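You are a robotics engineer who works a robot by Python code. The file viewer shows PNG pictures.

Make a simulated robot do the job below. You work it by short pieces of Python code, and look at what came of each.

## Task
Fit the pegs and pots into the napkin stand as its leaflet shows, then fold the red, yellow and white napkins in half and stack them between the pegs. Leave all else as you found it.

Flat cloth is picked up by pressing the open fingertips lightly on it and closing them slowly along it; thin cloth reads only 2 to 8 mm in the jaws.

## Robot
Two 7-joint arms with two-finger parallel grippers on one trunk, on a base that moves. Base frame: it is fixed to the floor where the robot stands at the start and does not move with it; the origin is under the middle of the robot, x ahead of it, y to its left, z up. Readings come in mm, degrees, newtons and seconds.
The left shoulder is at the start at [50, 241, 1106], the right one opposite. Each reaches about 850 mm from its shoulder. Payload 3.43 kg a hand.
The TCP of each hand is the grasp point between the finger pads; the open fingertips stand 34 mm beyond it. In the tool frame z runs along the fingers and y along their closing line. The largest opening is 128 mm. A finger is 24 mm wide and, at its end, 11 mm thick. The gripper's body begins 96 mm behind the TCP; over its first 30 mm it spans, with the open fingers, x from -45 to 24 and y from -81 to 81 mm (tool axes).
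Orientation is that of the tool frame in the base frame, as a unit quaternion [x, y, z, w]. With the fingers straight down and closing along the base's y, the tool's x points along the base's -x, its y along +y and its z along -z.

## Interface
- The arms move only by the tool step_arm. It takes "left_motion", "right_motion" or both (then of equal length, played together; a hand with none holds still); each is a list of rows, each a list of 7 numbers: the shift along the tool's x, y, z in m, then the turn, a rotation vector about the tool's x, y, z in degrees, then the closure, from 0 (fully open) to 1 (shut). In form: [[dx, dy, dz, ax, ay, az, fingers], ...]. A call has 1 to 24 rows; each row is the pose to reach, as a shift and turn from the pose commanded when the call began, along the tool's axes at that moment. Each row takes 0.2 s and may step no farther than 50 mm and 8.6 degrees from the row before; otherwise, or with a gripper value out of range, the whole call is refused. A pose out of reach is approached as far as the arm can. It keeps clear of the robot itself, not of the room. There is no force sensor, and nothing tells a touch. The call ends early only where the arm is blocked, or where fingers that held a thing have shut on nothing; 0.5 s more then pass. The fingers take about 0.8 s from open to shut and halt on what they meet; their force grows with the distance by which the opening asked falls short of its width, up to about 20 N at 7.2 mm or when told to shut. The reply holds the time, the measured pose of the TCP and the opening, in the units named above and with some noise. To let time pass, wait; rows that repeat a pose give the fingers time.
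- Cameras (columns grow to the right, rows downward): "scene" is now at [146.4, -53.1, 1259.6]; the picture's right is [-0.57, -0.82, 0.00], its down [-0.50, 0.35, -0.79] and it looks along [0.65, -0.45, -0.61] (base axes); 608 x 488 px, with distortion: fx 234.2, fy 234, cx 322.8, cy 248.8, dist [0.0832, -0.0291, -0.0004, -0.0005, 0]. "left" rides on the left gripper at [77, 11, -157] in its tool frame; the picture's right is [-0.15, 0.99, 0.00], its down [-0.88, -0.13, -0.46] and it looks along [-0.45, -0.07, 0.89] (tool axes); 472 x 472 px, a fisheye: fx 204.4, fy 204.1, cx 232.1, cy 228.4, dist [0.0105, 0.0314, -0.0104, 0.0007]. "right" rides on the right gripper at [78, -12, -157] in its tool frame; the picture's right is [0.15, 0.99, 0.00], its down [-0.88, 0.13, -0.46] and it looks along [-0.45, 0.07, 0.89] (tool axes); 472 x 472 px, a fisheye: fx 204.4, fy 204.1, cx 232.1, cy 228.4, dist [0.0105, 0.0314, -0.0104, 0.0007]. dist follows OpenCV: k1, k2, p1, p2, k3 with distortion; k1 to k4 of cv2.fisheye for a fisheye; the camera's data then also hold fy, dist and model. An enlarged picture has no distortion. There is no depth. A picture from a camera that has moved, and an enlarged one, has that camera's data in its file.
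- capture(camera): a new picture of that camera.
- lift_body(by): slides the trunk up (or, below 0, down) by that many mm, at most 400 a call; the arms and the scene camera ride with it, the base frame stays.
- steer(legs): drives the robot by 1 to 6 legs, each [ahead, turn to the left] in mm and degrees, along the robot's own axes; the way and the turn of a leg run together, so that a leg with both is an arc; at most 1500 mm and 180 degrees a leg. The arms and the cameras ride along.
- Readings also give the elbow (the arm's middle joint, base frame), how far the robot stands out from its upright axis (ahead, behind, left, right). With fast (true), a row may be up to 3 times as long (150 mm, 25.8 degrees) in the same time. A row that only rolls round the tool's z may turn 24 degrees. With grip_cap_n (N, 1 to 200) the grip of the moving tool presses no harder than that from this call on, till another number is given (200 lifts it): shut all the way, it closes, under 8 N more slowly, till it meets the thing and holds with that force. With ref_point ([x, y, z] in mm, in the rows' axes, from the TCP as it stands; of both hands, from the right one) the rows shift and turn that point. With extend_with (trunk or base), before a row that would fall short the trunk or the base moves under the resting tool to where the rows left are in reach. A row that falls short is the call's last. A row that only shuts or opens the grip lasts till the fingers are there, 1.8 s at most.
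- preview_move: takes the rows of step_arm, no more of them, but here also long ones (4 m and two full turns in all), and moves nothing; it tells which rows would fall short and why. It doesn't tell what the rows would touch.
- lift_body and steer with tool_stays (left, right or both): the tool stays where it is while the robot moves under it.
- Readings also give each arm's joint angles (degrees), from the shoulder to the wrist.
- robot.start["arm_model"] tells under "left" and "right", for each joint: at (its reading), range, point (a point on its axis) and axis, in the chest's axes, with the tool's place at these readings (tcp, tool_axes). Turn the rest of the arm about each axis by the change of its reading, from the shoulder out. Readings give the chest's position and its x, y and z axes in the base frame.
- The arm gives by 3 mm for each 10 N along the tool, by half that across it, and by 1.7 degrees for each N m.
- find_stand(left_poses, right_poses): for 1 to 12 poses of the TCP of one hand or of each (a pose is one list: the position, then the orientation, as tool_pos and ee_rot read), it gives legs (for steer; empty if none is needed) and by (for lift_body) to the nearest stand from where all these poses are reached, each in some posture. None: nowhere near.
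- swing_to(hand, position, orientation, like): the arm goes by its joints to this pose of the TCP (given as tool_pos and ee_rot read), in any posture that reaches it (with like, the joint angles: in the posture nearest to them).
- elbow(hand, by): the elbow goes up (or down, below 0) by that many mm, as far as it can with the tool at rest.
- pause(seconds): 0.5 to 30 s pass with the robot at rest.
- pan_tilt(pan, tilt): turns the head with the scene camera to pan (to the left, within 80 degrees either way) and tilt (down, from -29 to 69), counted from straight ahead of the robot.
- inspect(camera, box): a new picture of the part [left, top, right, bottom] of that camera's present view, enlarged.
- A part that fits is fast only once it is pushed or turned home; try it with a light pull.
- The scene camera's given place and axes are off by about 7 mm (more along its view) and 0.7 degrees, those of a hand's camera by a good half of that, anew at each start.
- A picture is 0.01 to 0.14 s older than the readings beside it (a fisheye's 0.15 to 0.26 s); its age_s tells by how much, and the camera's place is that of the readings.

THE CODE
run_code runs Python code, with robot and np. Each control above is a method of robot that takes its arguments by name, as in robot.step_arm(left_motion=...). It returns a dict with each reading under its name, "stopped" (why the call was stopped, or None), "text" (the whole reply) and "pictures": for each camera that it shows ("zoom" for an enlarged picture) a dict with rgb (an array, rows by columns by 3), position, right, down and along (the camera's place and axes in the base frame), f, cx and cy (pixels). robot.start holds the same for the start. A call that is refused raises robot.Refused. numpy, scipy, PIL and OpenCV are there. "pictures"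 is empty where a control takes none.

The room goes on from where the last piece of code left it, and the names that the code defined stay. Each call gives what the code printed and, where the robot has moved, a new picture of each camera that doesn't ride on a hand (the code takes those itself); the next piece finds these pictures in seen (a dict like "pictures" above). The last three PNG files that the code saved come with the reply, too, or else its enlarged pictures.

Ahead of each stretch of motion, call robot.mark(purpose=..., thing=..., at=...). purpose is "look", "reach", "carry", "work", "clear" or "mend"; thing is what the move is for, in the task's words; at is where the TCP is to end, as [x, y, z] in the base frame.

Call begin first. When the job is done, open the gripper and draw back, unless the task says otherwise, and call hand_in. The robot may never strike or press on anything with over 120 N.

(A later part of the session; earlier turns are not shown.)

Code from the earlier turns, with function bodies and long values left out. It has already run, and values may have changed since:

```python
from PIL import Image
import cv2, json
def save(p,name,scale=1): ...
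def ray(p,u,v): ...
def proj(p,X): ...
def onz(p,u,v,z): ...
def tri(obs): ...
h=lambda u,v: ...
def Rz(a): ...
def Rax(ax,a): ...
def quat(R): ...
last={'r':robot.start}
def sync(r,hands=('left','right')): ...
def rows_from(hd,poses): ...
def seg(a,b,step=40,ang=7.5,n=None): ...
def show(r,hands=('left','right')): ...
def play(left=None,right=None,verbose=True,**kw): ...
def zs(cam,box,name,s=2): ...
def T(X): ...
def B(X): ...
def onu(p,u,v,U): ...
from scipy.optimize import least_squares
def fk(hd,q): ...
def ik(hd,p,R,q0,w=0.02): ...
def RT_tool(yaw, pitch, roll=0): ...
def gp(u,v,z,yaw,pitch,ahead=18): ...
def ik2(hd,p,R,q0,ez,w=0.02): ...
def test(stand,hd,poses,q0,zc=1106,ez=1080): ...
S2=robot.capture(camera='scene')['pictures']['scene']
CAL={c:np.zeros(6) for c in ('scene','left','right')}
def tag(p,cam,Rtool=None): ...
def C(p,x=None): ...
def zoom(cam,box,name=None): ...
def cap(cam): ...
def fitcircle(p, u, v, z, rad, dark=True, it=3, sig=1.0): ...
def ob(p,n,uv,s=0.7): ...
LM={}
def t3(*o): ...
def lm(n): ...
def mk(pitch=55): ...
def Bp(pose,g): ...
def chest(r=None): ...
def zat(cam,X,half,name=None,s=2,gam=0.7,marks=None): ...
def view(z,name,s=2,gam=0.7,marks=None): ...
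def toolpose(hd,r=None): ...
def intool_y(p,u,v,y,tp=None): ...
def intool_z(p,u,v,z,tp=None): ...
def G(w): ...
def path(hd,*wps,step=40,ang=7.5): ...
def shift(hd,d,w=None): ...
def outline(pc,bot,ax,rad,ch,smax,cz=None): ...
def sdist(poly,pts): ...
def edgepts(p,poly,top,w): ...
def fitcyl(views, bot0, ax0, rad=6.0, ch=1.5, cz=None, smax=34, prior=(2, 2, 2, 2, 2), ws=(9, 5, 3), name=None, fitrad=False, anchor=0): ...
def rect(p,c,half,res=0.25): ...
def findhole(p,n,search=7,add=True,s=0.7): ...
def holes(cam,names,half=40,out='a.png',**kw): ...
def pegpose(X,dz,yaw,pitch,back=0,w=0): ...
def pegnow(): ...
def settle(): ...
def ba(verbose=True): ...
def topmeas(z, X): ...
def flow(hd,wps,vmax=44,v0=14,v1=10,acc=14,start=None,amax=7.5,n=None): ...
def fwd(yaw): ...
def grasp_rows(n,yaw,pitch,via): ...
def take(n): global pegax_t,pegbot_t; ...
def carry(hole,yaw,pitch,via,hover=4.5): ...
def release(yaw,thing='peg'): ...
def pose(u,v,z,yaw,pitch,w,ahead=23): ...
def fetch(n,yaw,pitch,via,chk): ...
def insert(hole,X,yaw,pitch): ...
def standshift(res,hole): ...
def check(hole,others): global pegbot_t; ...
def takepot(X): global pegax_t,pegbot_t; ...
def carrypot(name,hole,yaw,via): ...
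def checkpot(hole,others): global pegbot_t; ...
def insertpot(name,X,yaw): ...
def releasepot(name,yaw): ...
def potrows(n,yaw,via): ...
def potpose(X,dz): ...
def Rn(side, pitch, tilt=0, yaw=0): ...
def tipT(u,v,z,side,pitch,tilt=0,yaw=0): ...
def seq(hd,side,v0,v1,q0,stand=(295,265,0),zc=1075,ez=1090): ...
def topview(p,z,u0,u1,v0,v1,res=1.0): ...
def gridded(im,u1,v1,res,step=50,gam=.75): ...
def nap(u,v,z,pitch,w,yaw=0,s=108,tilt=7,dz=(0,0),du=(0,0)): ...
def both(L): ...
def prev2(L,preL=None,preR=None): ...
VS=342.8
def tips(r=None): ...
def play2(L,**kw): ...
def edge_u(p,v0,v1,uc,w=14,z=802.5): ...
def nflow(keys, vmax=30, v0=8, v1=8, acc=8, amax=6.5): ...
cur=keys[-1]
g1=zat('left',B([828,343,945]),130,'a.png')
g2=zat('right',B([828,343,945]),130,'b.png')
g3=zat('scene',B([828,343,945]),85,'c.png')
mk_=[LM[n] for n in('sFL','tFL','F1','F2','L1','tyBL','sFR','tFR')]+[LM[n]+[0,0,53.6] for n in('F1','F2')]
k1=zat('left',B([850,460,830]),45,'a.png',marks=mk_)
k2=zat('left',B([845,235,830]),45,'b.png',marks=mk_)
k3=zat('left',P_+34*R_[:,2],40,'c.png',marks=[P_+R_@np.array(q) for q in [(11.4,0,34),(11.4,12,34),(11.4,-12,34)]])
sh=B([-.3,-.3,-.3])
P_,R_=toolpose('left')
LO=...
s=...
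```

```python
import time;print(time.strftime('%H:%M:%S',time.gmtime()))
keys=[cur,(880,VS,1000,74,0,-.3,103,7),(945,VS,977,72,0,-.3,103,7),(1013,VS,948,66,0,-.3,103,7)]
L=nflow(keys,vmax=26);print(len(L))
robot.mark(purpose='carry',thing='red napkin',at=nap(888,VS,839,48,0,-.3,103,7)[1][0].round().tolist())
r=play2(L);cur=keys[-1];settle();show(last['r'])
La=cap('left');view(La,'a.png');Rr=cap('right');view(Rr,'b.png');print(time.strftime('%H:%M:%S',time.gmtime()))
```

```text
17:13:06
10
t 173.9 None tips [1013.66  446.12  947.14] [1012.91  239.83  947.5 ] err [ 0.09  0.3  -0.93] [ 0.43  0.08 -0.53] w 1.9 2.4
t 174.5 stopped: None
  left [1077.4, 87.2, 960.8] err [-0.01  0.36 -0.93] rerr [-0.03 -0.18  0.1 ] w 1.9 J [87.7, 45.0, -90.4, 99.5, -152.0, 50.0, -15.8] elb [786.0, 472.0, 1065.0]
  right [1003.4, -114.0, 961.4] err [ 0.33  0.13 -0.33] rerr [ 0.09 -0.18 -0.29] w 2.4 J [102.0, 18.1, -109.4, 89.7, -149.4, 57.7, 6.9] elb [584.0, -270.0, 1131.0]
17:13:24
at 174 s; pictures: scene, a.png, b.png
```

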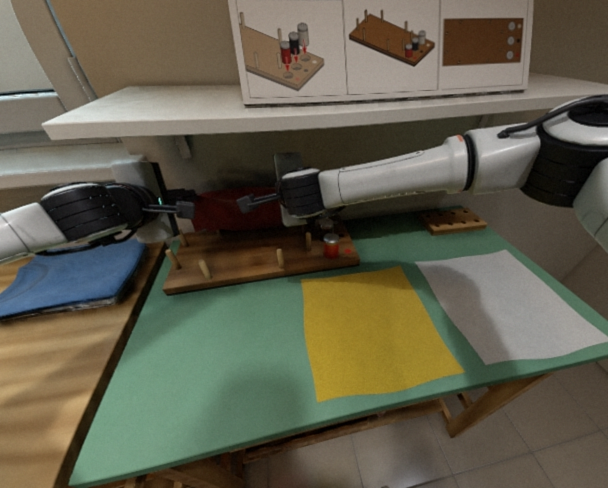

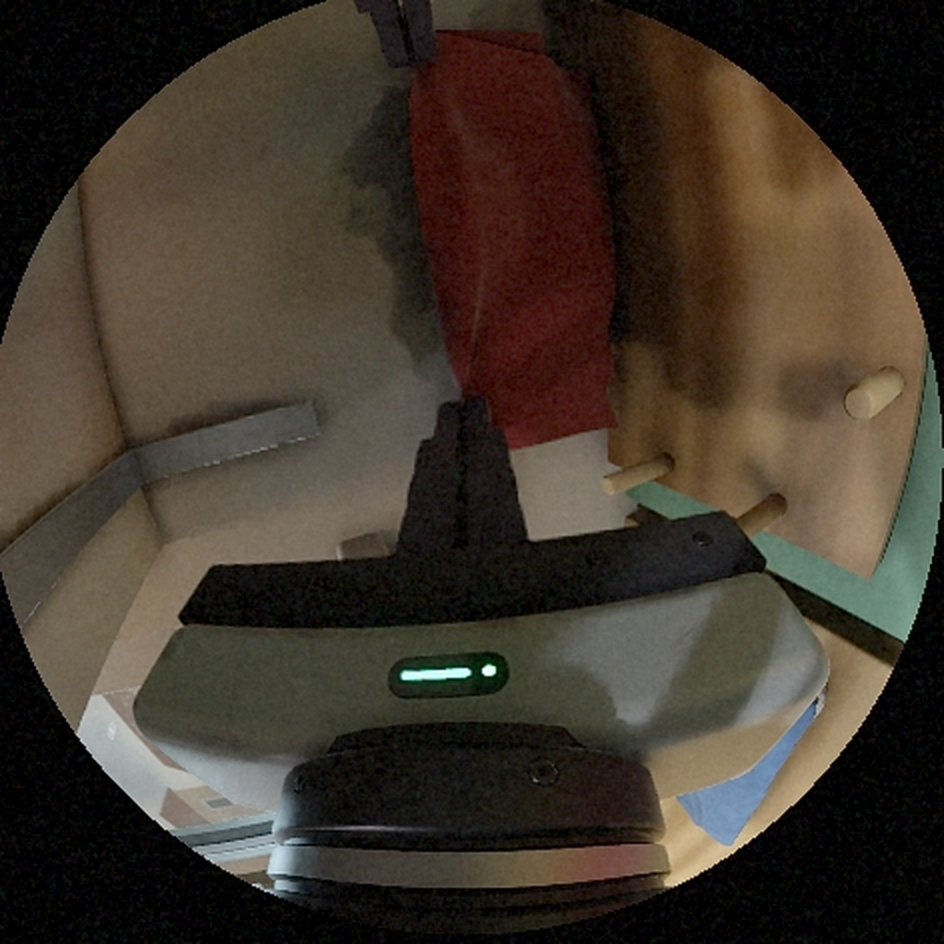

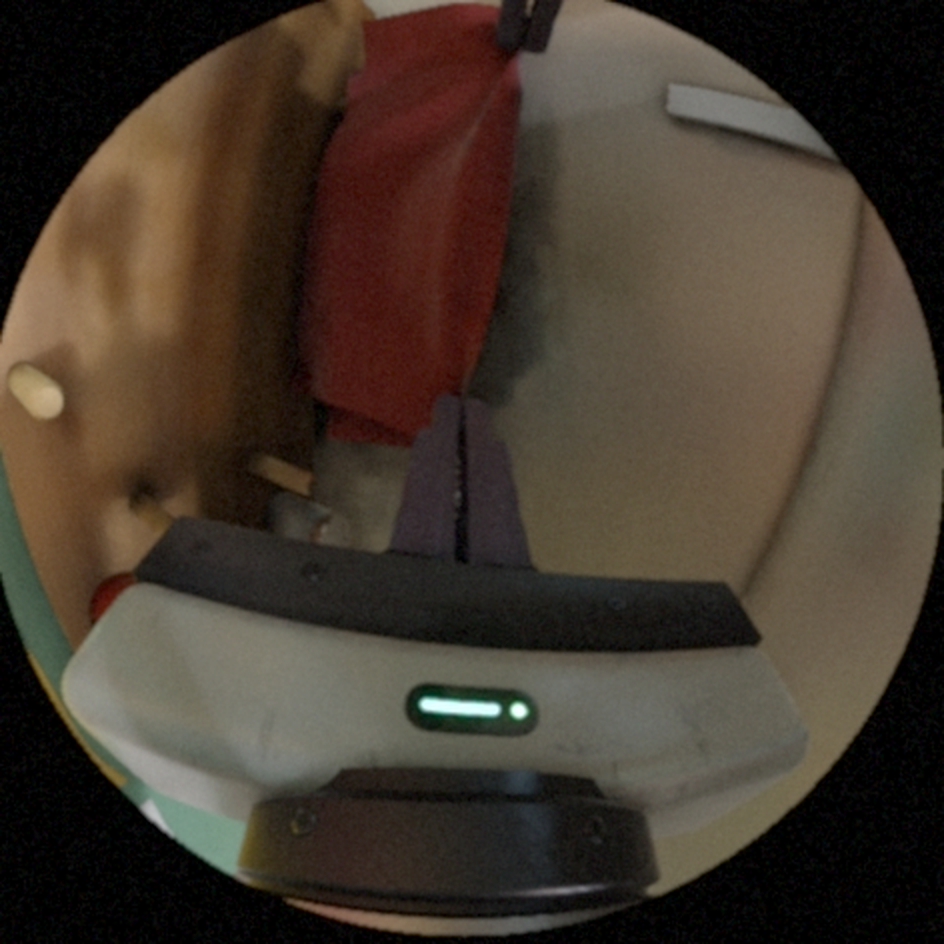

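```python
g1=zat('right',B([1012,240,850]),55,'a.png',gam=.55);g2=zat('left',B([1012,260,850]),55,'b.png',gam=.55);g3=zat('left',B([1012,440,850]),55,'c.png',gam=.55)
```

```text
at 174 s; pictures: a.png, b.png, c.png
```

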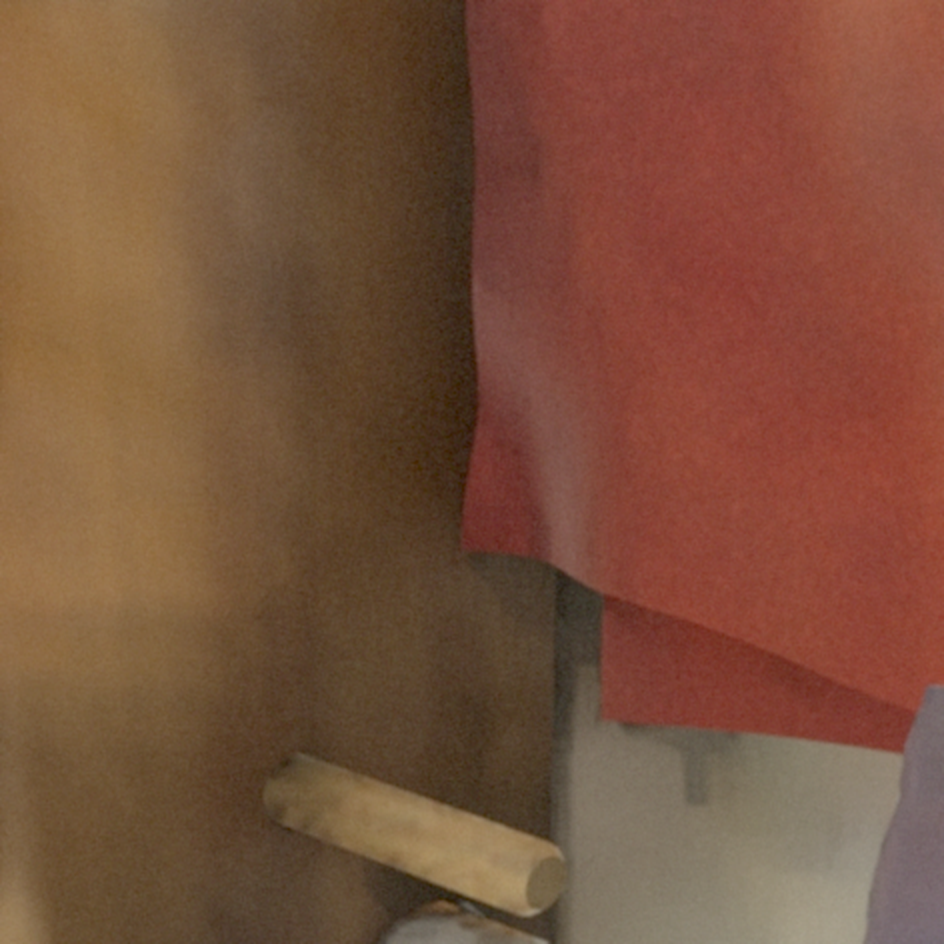

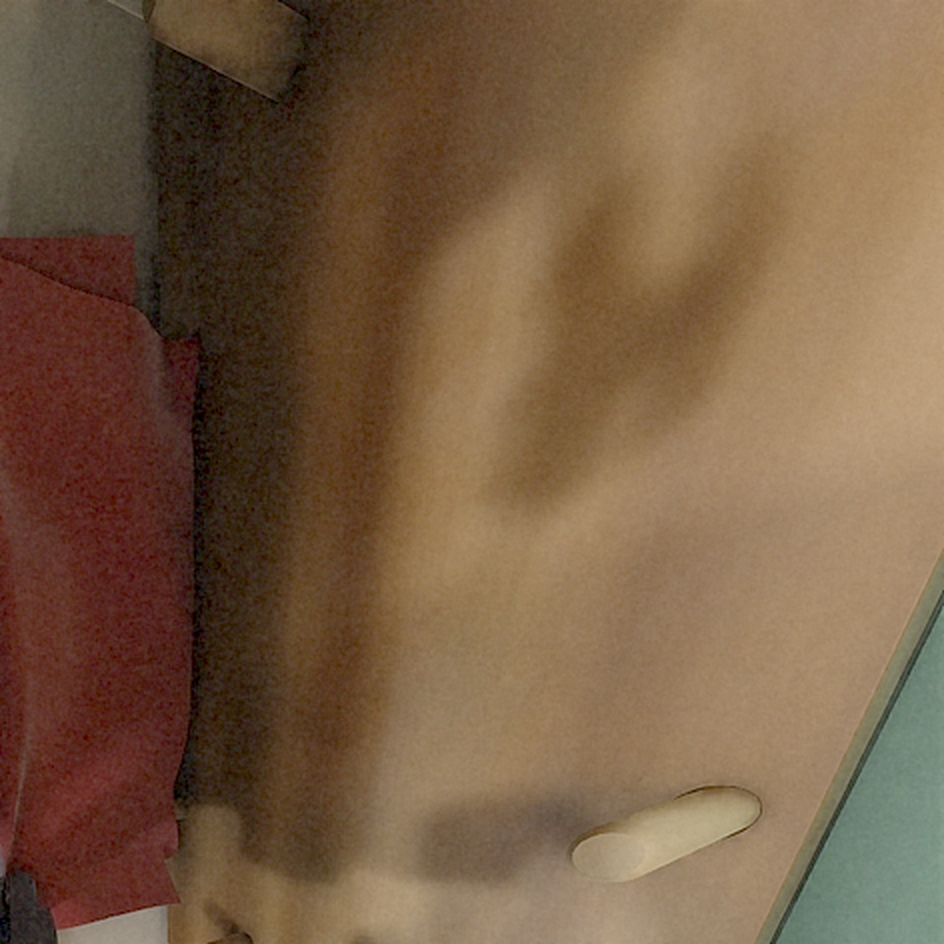

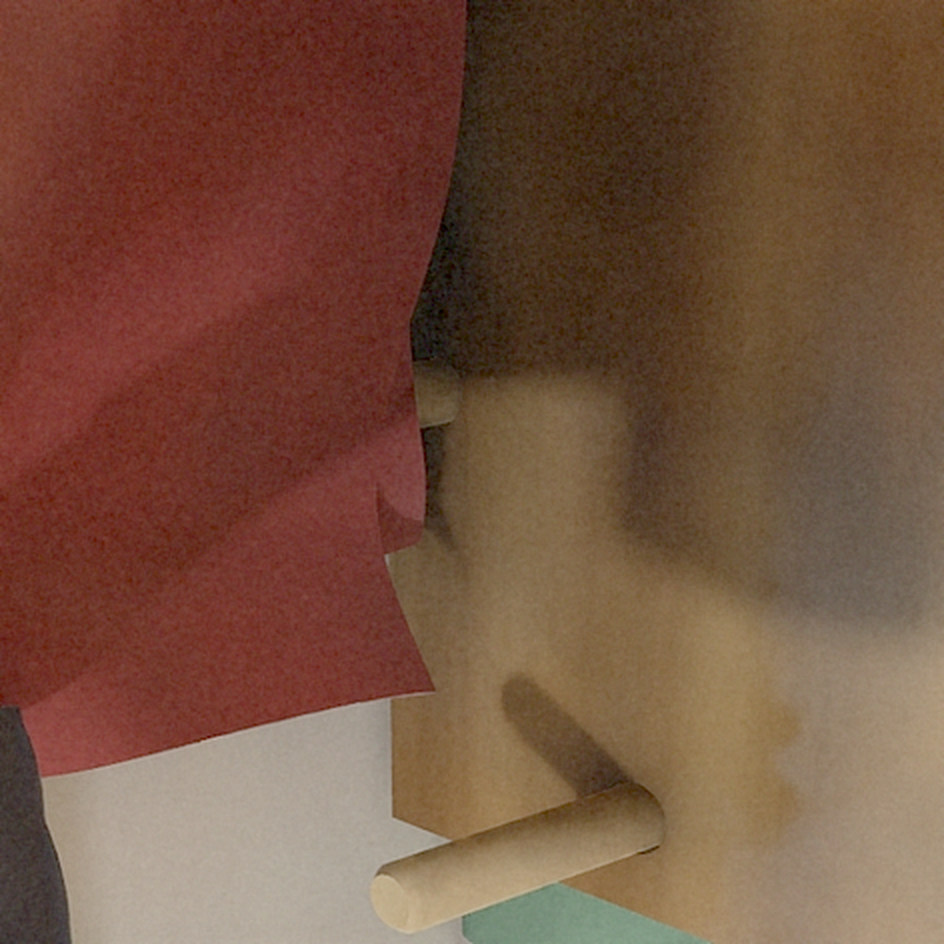

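```python
def laykeys(v,z0=0,yaw=-.3,s=103,tilt=7,du=0):
    return [(u+du,v,z+z0,th,0,yaw,s,tilt) for u,z,th in [(1000,930,64),(975,908,61),(945,882,57),(915,856,52),(889,838,48)]]
keys=[cur]+laykeys(VS)
L=nflow(keys,vmax=20,v0=10,v1=6,acc=6);print(len(L))
r=play2(L);cur=keys[-1];settle();show(last['r'])
La=cap('left');view(La,'a.png',gam=.6);Rr=cap('right');view(Rr,'b.png',gam=.6)
Image.fromarray(np.hstack([gridded(topview(p,828,820,1060,160,530,0.55),1060,530,.55,gam=.55) for p in (La,Rr)])).save('c.png')
```

```text
10
t 177.0 None tips [889.12 446.12 837.22] [888.61 239.55 837.2 ] err [-0.42  0.32 -0.78] [ 0.25 -0.21 -0.68] w 1.9 2.4
t 177.5 stopped: None
  left [966.2, 127.6, 860.1] err [-0.08  0.34 -0.48] rerr [-0.04  0.02  0.05] w 1.9 J [85.5, 52.8, -95.4, 117.5, -141.7, 60.1, -13.2] elb [768.0, 510.0, 1054.0]
  right [892.3, -74.1, 860.0] err [ 0.36 -0.38 -0.58] rerr [ 0.01  0.28 -0.03] w 2.4 J [99.3, 21.7, -110.4, 107.2, -138.2, 66.3, 10.6] elb [575.0, -286.0, 1112.0]
at 178 s; pictures: scene, a.png, b.png, c.png
```

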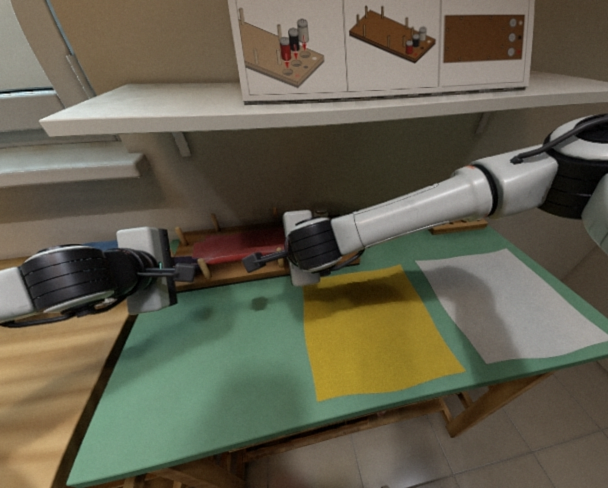

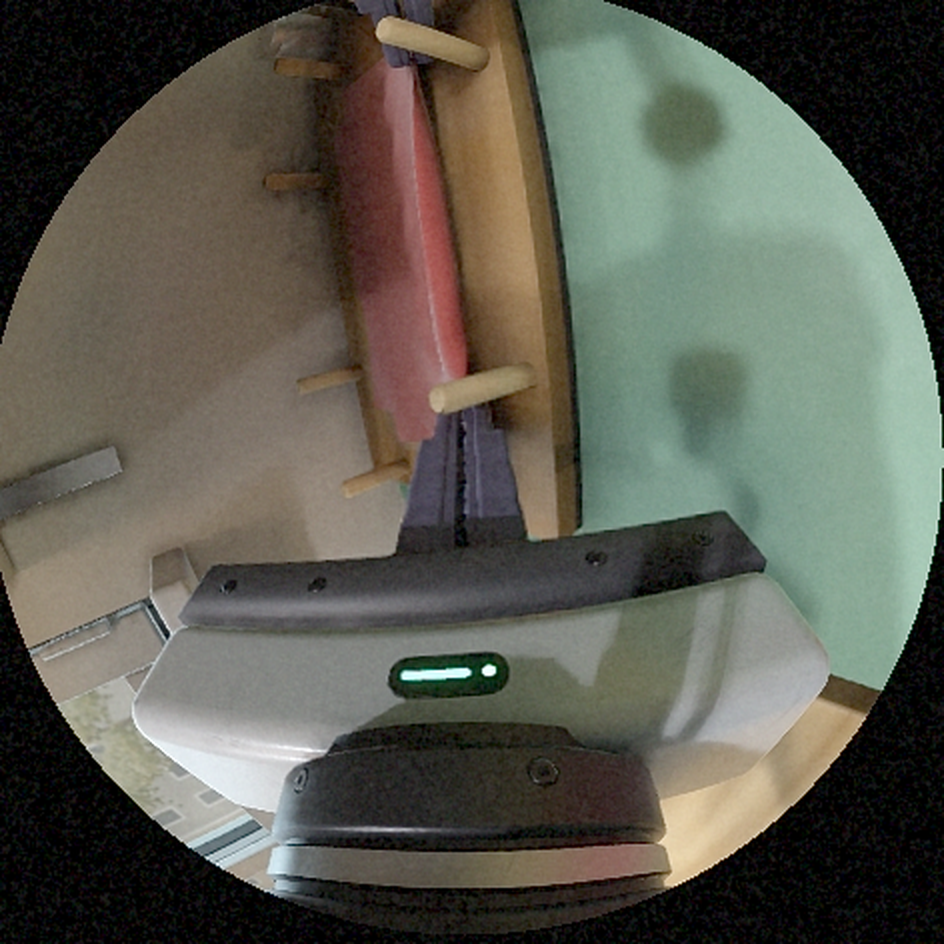

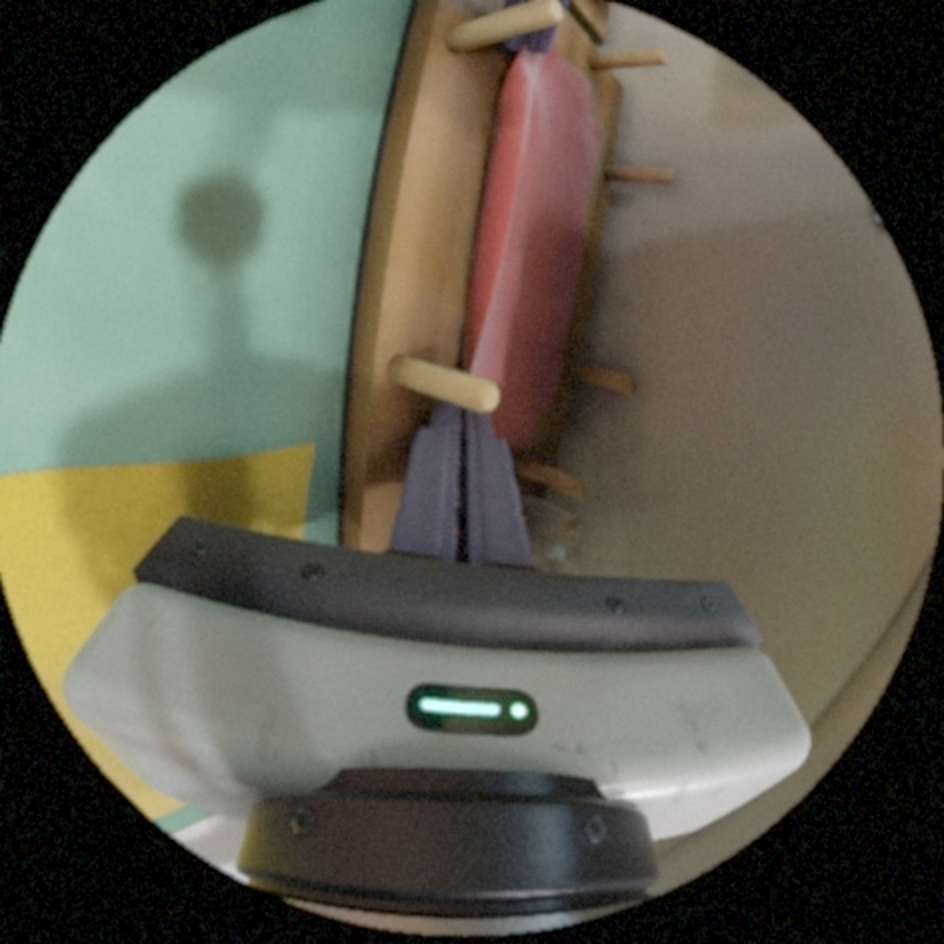

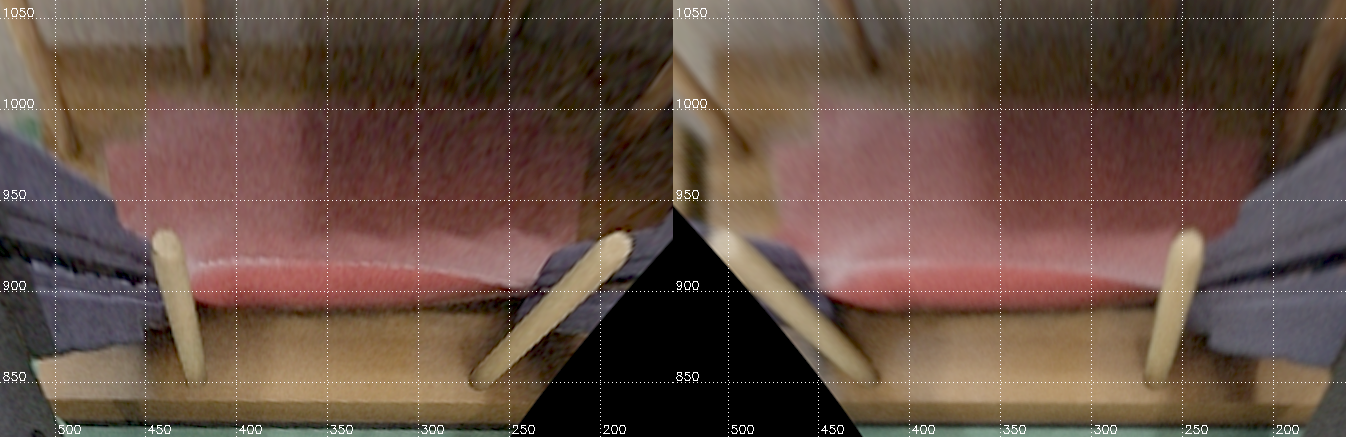

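```python
robot.mark(purpose='clear',thing='red napkin',at=nap(850,VS,885,48,16,-.3,103,7)[1][0].round().tolist())
r=play2([nap(889,VS,840,48,0,-.3,103,7),nap(889,VS,840,48,16,-.3,103,7)])
cur=(889,VS,840,48,16,-.3,103,7)
keys=[cur,(870,VS,847,48,16,-.3,103,7),(852,VS,866,48,16,-.3,103,7),(842,VS,900,46,16,-.3,103,7)]
r=play2(nflow(keys,vmax=20));cur=keys[-1];settle()
def look(z=828,name='c.png'):
    global La,Rr,Zs
    La=zat('left',B([940,343,828]),125);Rr=zat('right',B([940,343,828]),125);Zs=zat('scene',B([940,343,828]),75,'a.png',gam=.6)
    La=cap('left');Rr=cap('right')
    Image.fromarray(np.vstack([np.hstack([gridded(topview(p,z,820,1060,160,530,0.55),1060,530,.55,gam=.55) for p in q]) for q in ((La,Rr),(Zs,Zs))])[:, :]).save(name)
look()
```

```text
t 178.4 None tips [889.15 445.73 839.65] [888.77 239.61 840.18] err [-0.41  0.   -0.38] [ 0.34 -0.18  0.22] w 15.6 16.1
t 179.9 None tips [842.02 446.05 899.6 ] [841.75 240.06 899.76] err [-0.53  0.38 -0.44] [ 0.28  0.34 -0.24] w 16.1 16.3
at 180 s; pictures: scene, a.png, c.png
```

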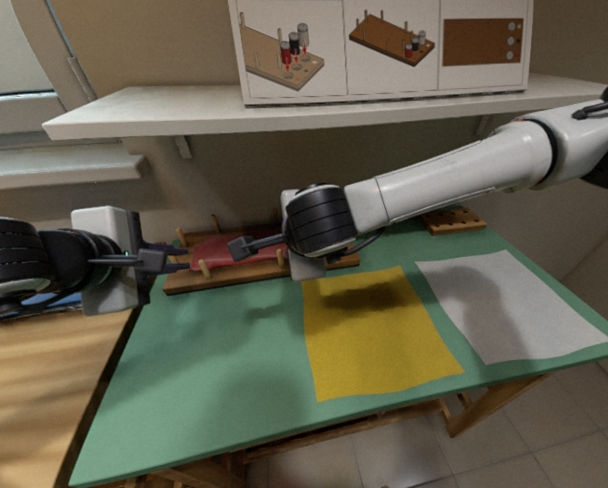

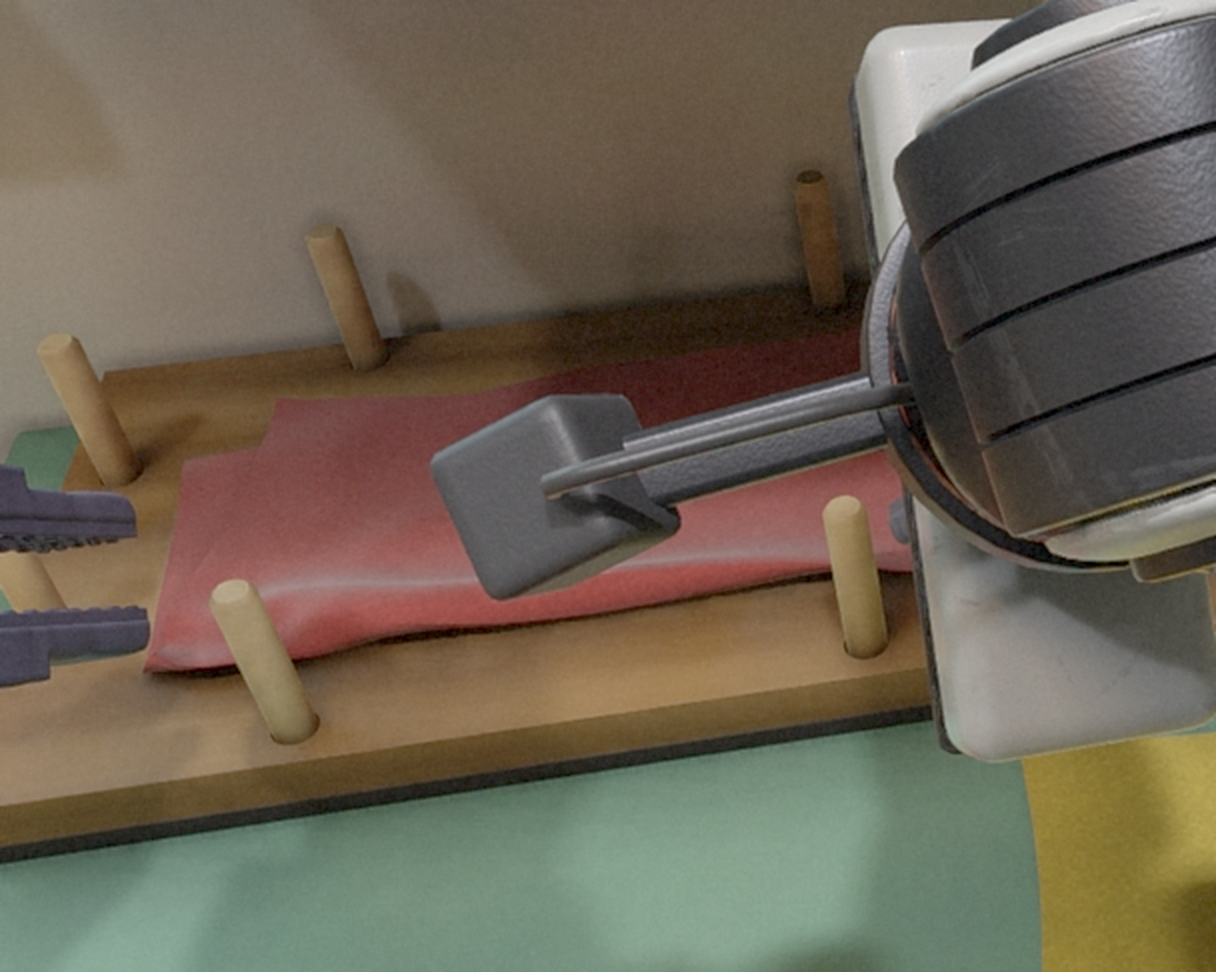

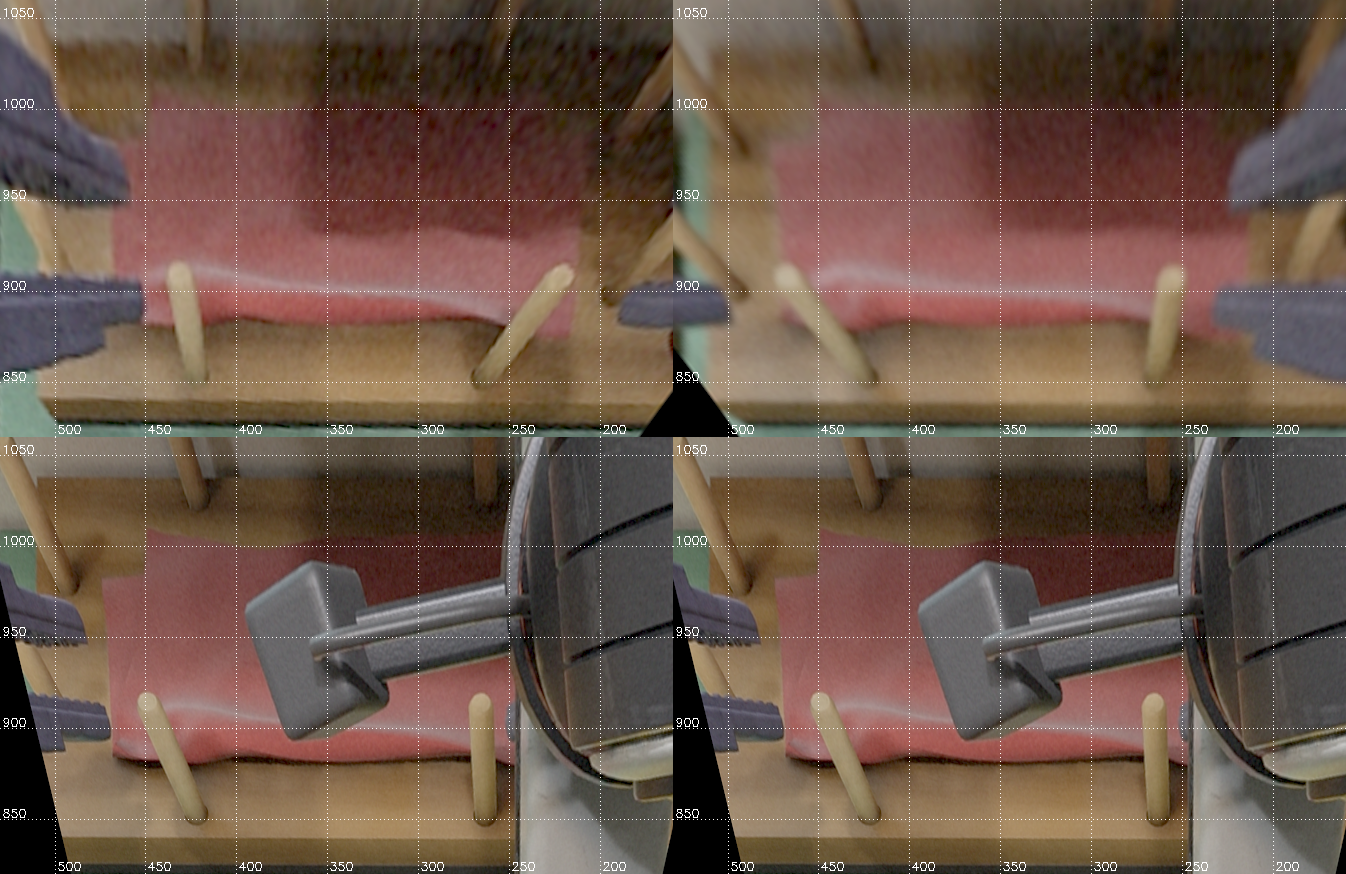

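```python
NY=(698.4,108.0,-1.6)
def tipL(u,v,z,yaw=-5,pitch=50,w=0): return pose(u,v,z,yaw,pitch,w,34)
ll=flow('left',[tipL(905,442,893,w=0),tipL(985,438,862),tipL(1004,437,838)],v1=8,vmax=34)
ry=nap(NY[0],NY[1],860,0,54,NY[2],108,3)[1]
rr=flow('right',[Bp(tipT(790,170,905,1,30,6),G(30)),ry],n=len(ll));print(len(ll))
print(robot.preview_move(left_motion=rows_from('left',ll+[tipL(1004,437,832),tipL(996,460,832)]),right_motion=rows_from('right',rr+[rr[-1]]*2))['text'])
print(T(onz(C(Zs),*h(279,399),826.5)),T(onz(C(Zs),*h(185,461),826.5)),T(onz(C(Zs),*h(256,449),827)))
```

```text
18
every row is in reach
[1011.27  449.37  826.5 ] [983.55 474.63 826.5 ] [984.4  452.58 827.  ]
at 180 s; pictures: scene
```

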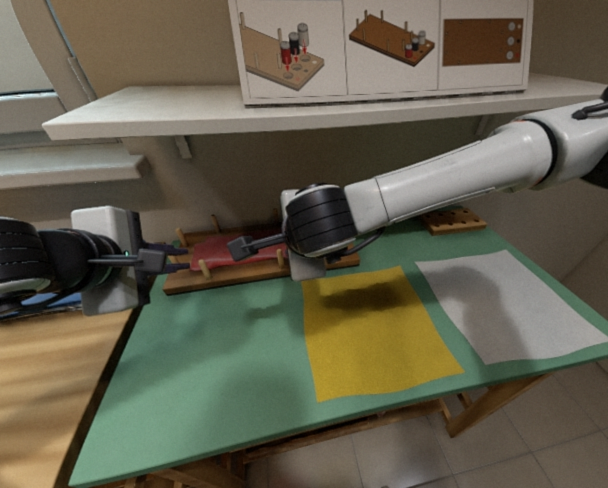

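```python
ll=flow('left',[tipL(905,442,893,w=0),tipL(988,437,864),tipL(1009,436,840),tipL(1009,436,832)],v1=6,vmax=38)
rr=flow('right',[Bp(tipT(790,170,905,1,30,6),G(30)),ry],n=len(ll))
robot.mark(purpose='mend',thing='red napkin',at=ll[-1][0].round().tolist())
r=play(left=ll,right=rr);settle();print(tips())
zl=zat('left',B([995,440,828]),60,'b.png',gam=.6);Zs=zat('scene',B([940,343,828]),75,'a.png',gam=.6)
```

```text
t 184.4 stopped: None
  left [1073.7, 75.5, 856.7] err [ 0.03 -0.11  2.85] rerr [-0.09 -0.38  0.16] w 0.0 J [95.1, 34.6, -109.8, 88.2, -136.0, 46.8, -105.5] elb [801.0, 419.0, 1091.0]
  right [652.0, -238.8, 894.1] err [-0.81  0.65  0.15] rerr [-0.08  0.18 -0.25] w 54.2 J [110.0, 62.4, -103.2, 116.4, -78.0, 87.8, -35.2] elb [386.0, -397.0, 1125.0]
[array([1009.26,  435.9 ,  834.92]), array([694.33,   0.3 , 860.24])]
at 185 s; pictures: scene, b.png, a.png
```

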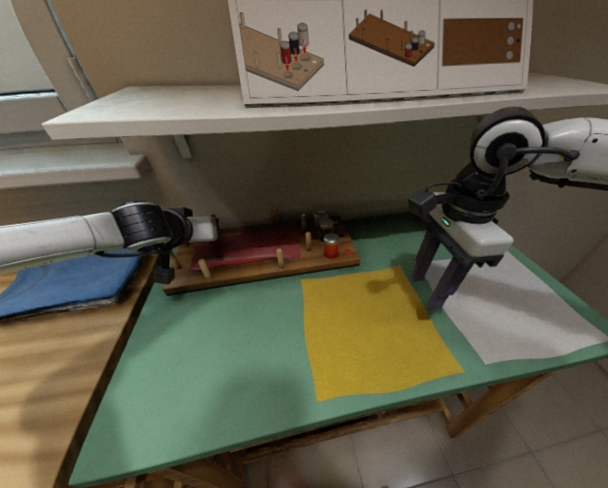

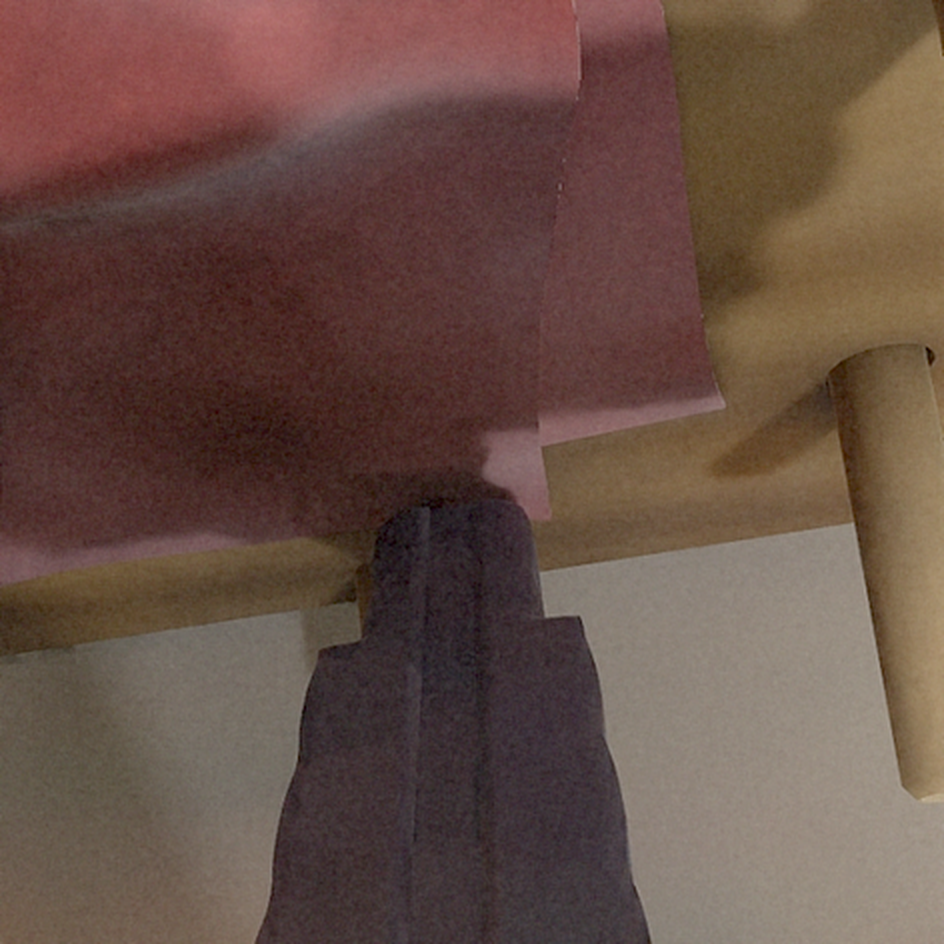

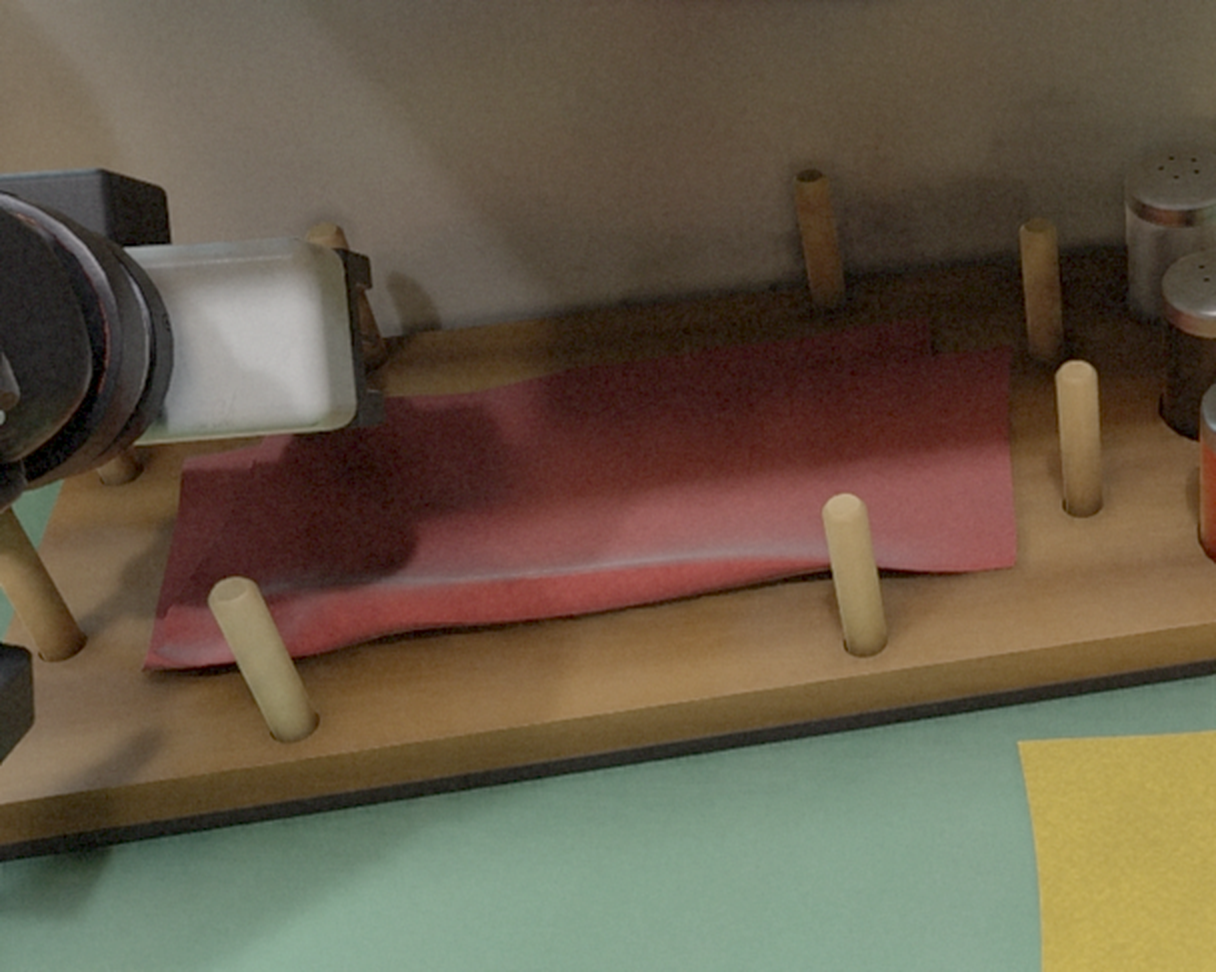

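```python
r=play(left=[tipL(1009-11*t,436+23*t,833.6) for t in (0.1,.35,.6,.85,1)]);settle();print(tips())
zl=zat('left',B([985,450,828]),60,'b.png',gam=.6);Zs=zat('scene',B([940,343,828]),75,'a.png',gam=.6)
Image.fromarray(gridded(topview(Zs,827,820,1060,160,530,0.4),1060,530,.4,gam=.5)).save('c.png')
```

```text
t 186.3 stopped: None
  left [1071.1, 99.4, 856.8] err [-0.1  -1.59  1.35] rerr [-0.19 -0.3  -0.17] w 0.0 J [95.6, 39.2, -110.2, 91.9, -136.4, 45.8, -106.5] elb [796.0, 443.0, 1092.0]
[array([998.55, 457.46, 835.11]), array([694.8 ,   0.15, 860.14])]
at 187 s; pictures: scene, b.png, a.png, c.png
```

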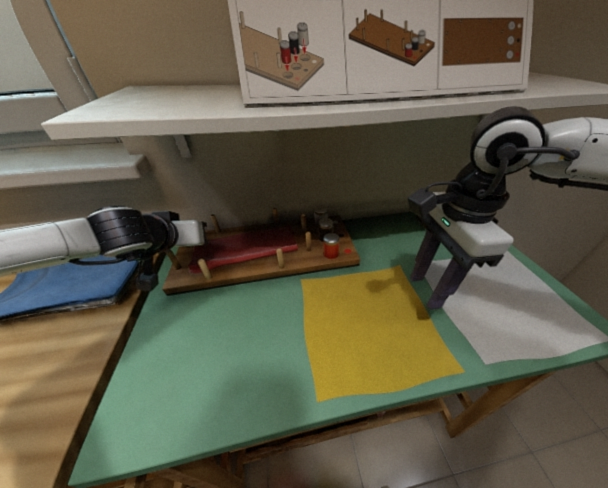

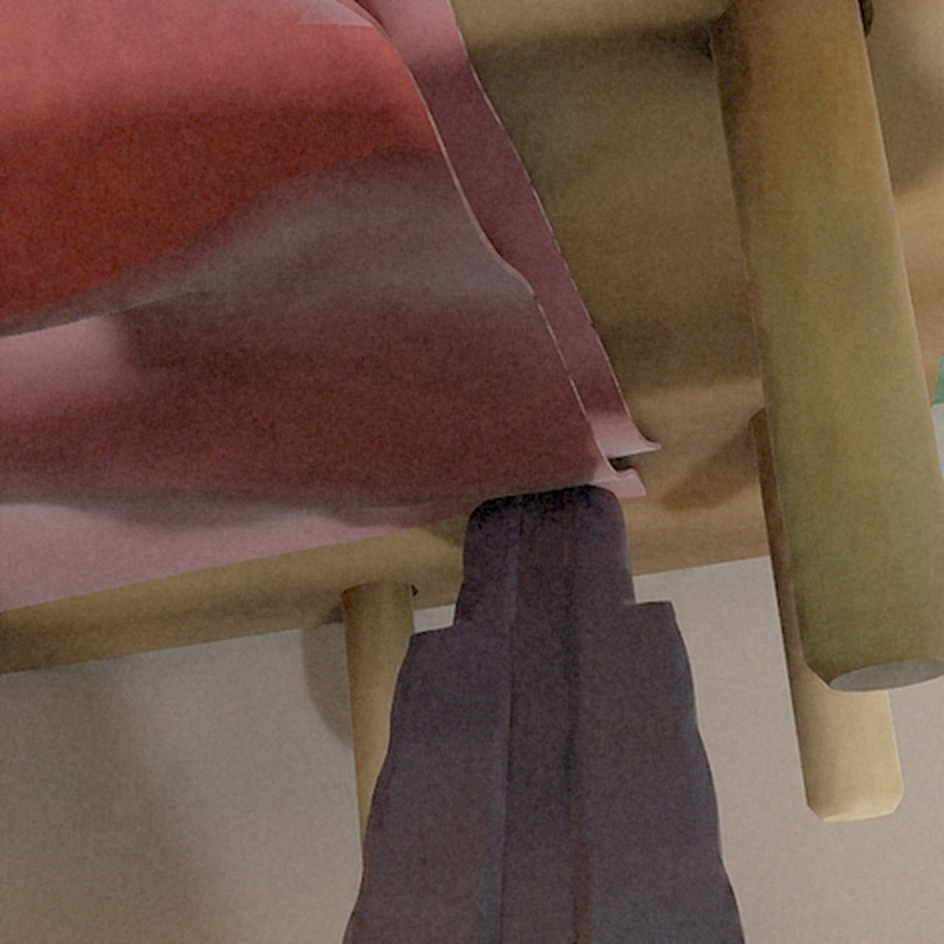

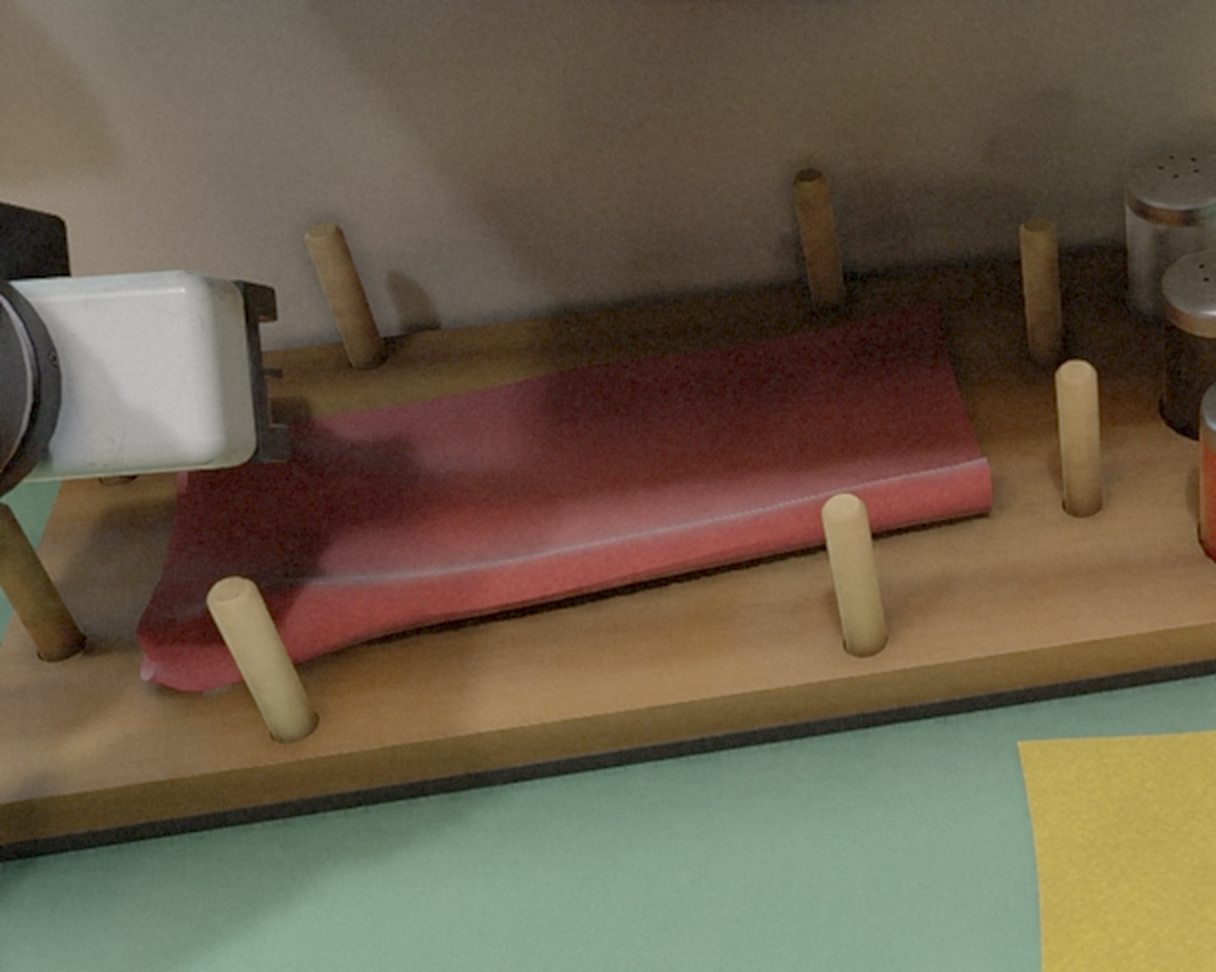

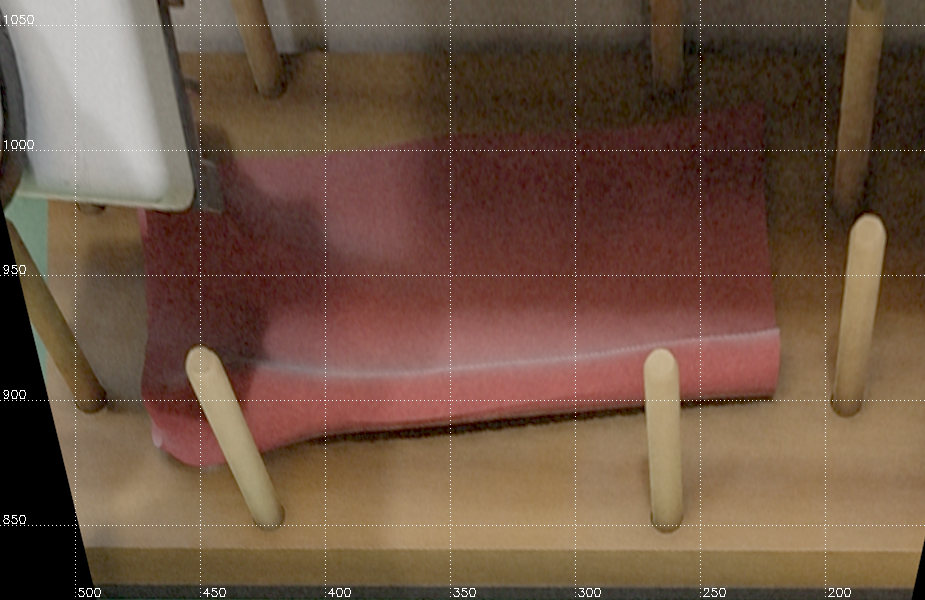

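```python
Zy=zoom('scene',[285,250,480,415]);Rr=cap('right')
Image.fromarray(np.hstack([gridded(topview(p,802.5,550,850,-50,260,0.45),850,260,.45) for p in (Zy,Rr)])).save('a.png')
def napmask(p,col,u0,u1,v0,v1,res=.5,z=802.5):
    im=cv2.GaussianBlur(topview(p,z,u0,u1,v0,v1,res),(0,0),1).astype(float);R_,G_,B_=im[...,0],im[...,1],im[...,2]
    return (R_/(G_+1)>0.93)
def edges(p,vs,us,box,res=.5):
    m=napmask(p,None,*box,res);u0,u1,v0,v1=box
    for v in vs:
        c=m[:,int((v1-v)/res)];i=np.where(c)[0];print(' v',v,'back',u1-i.min()*res,'front',u1-i.max()*res,'mid',u1-(i.min()+i.max())/2*res)
    for u in us:
        c=m[int((u1-u)/res)];i=np.where(c)[0];print(' u',u,'left',v1-i.min()*res,'right',v1-i.max()*res)
edges(Zy,[220,211,108,5,-12],[815,690,580],(556,836,-40,250));edges(Rr,[220,211,108,5,-12],[815,690,580],(556,836,-40,250))
print('red before');edges(S2,[510,501,398,295,278],[815,690,580],(556,836,255,540))
```

```text
v 220 back 827.0 front 575.5 mid 701.25
 v 211 back 826.0 front 575.5 mid 700.75
 v 108 back 819.0 front 565.0 mid 692.0
 v 5 back 817.5 front 570.0 mid 693.75
 v -12 back 820.0 front 570.0 mid 695.0
 u 815 left 224.5 right -25.0
 u 690 left 235.5 right -39.5
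 u 580 left 232.5 right -16.5
 v 220 back 827.5 front 575.0 mid 701.25
 v 211 back 826.0 front 575.0 mid 700.5
 v 108 back 818.5 front 564.5 mid 691.5
 v 5 back 817.0 front 569.5 mid 693.25
 v -12 back 820.5 front 569.0 mid 694.75
 u 815 left 226.5 right -24.0
 u 690 left 237.0 right -17.5
 u 580 left 234.0 right -14.5
red before
 v 510 back 831.5 front 576.5 mid 704.0
 v 501 back 830.0 front 576.5 mid 703.25
 v 398 back 823.5 front 566.0 mid 694.75
 v 295 back 822.5 front 570.5 mid 696.5
 v 278 back 825.0 front 571.0 mid 698.0
 u 815 left 515.5 right 265.0
 u 690 left 527.5 right 270.5
 u 580 left 523.5 right 273.0
at 187 s; pictures: a.png
```

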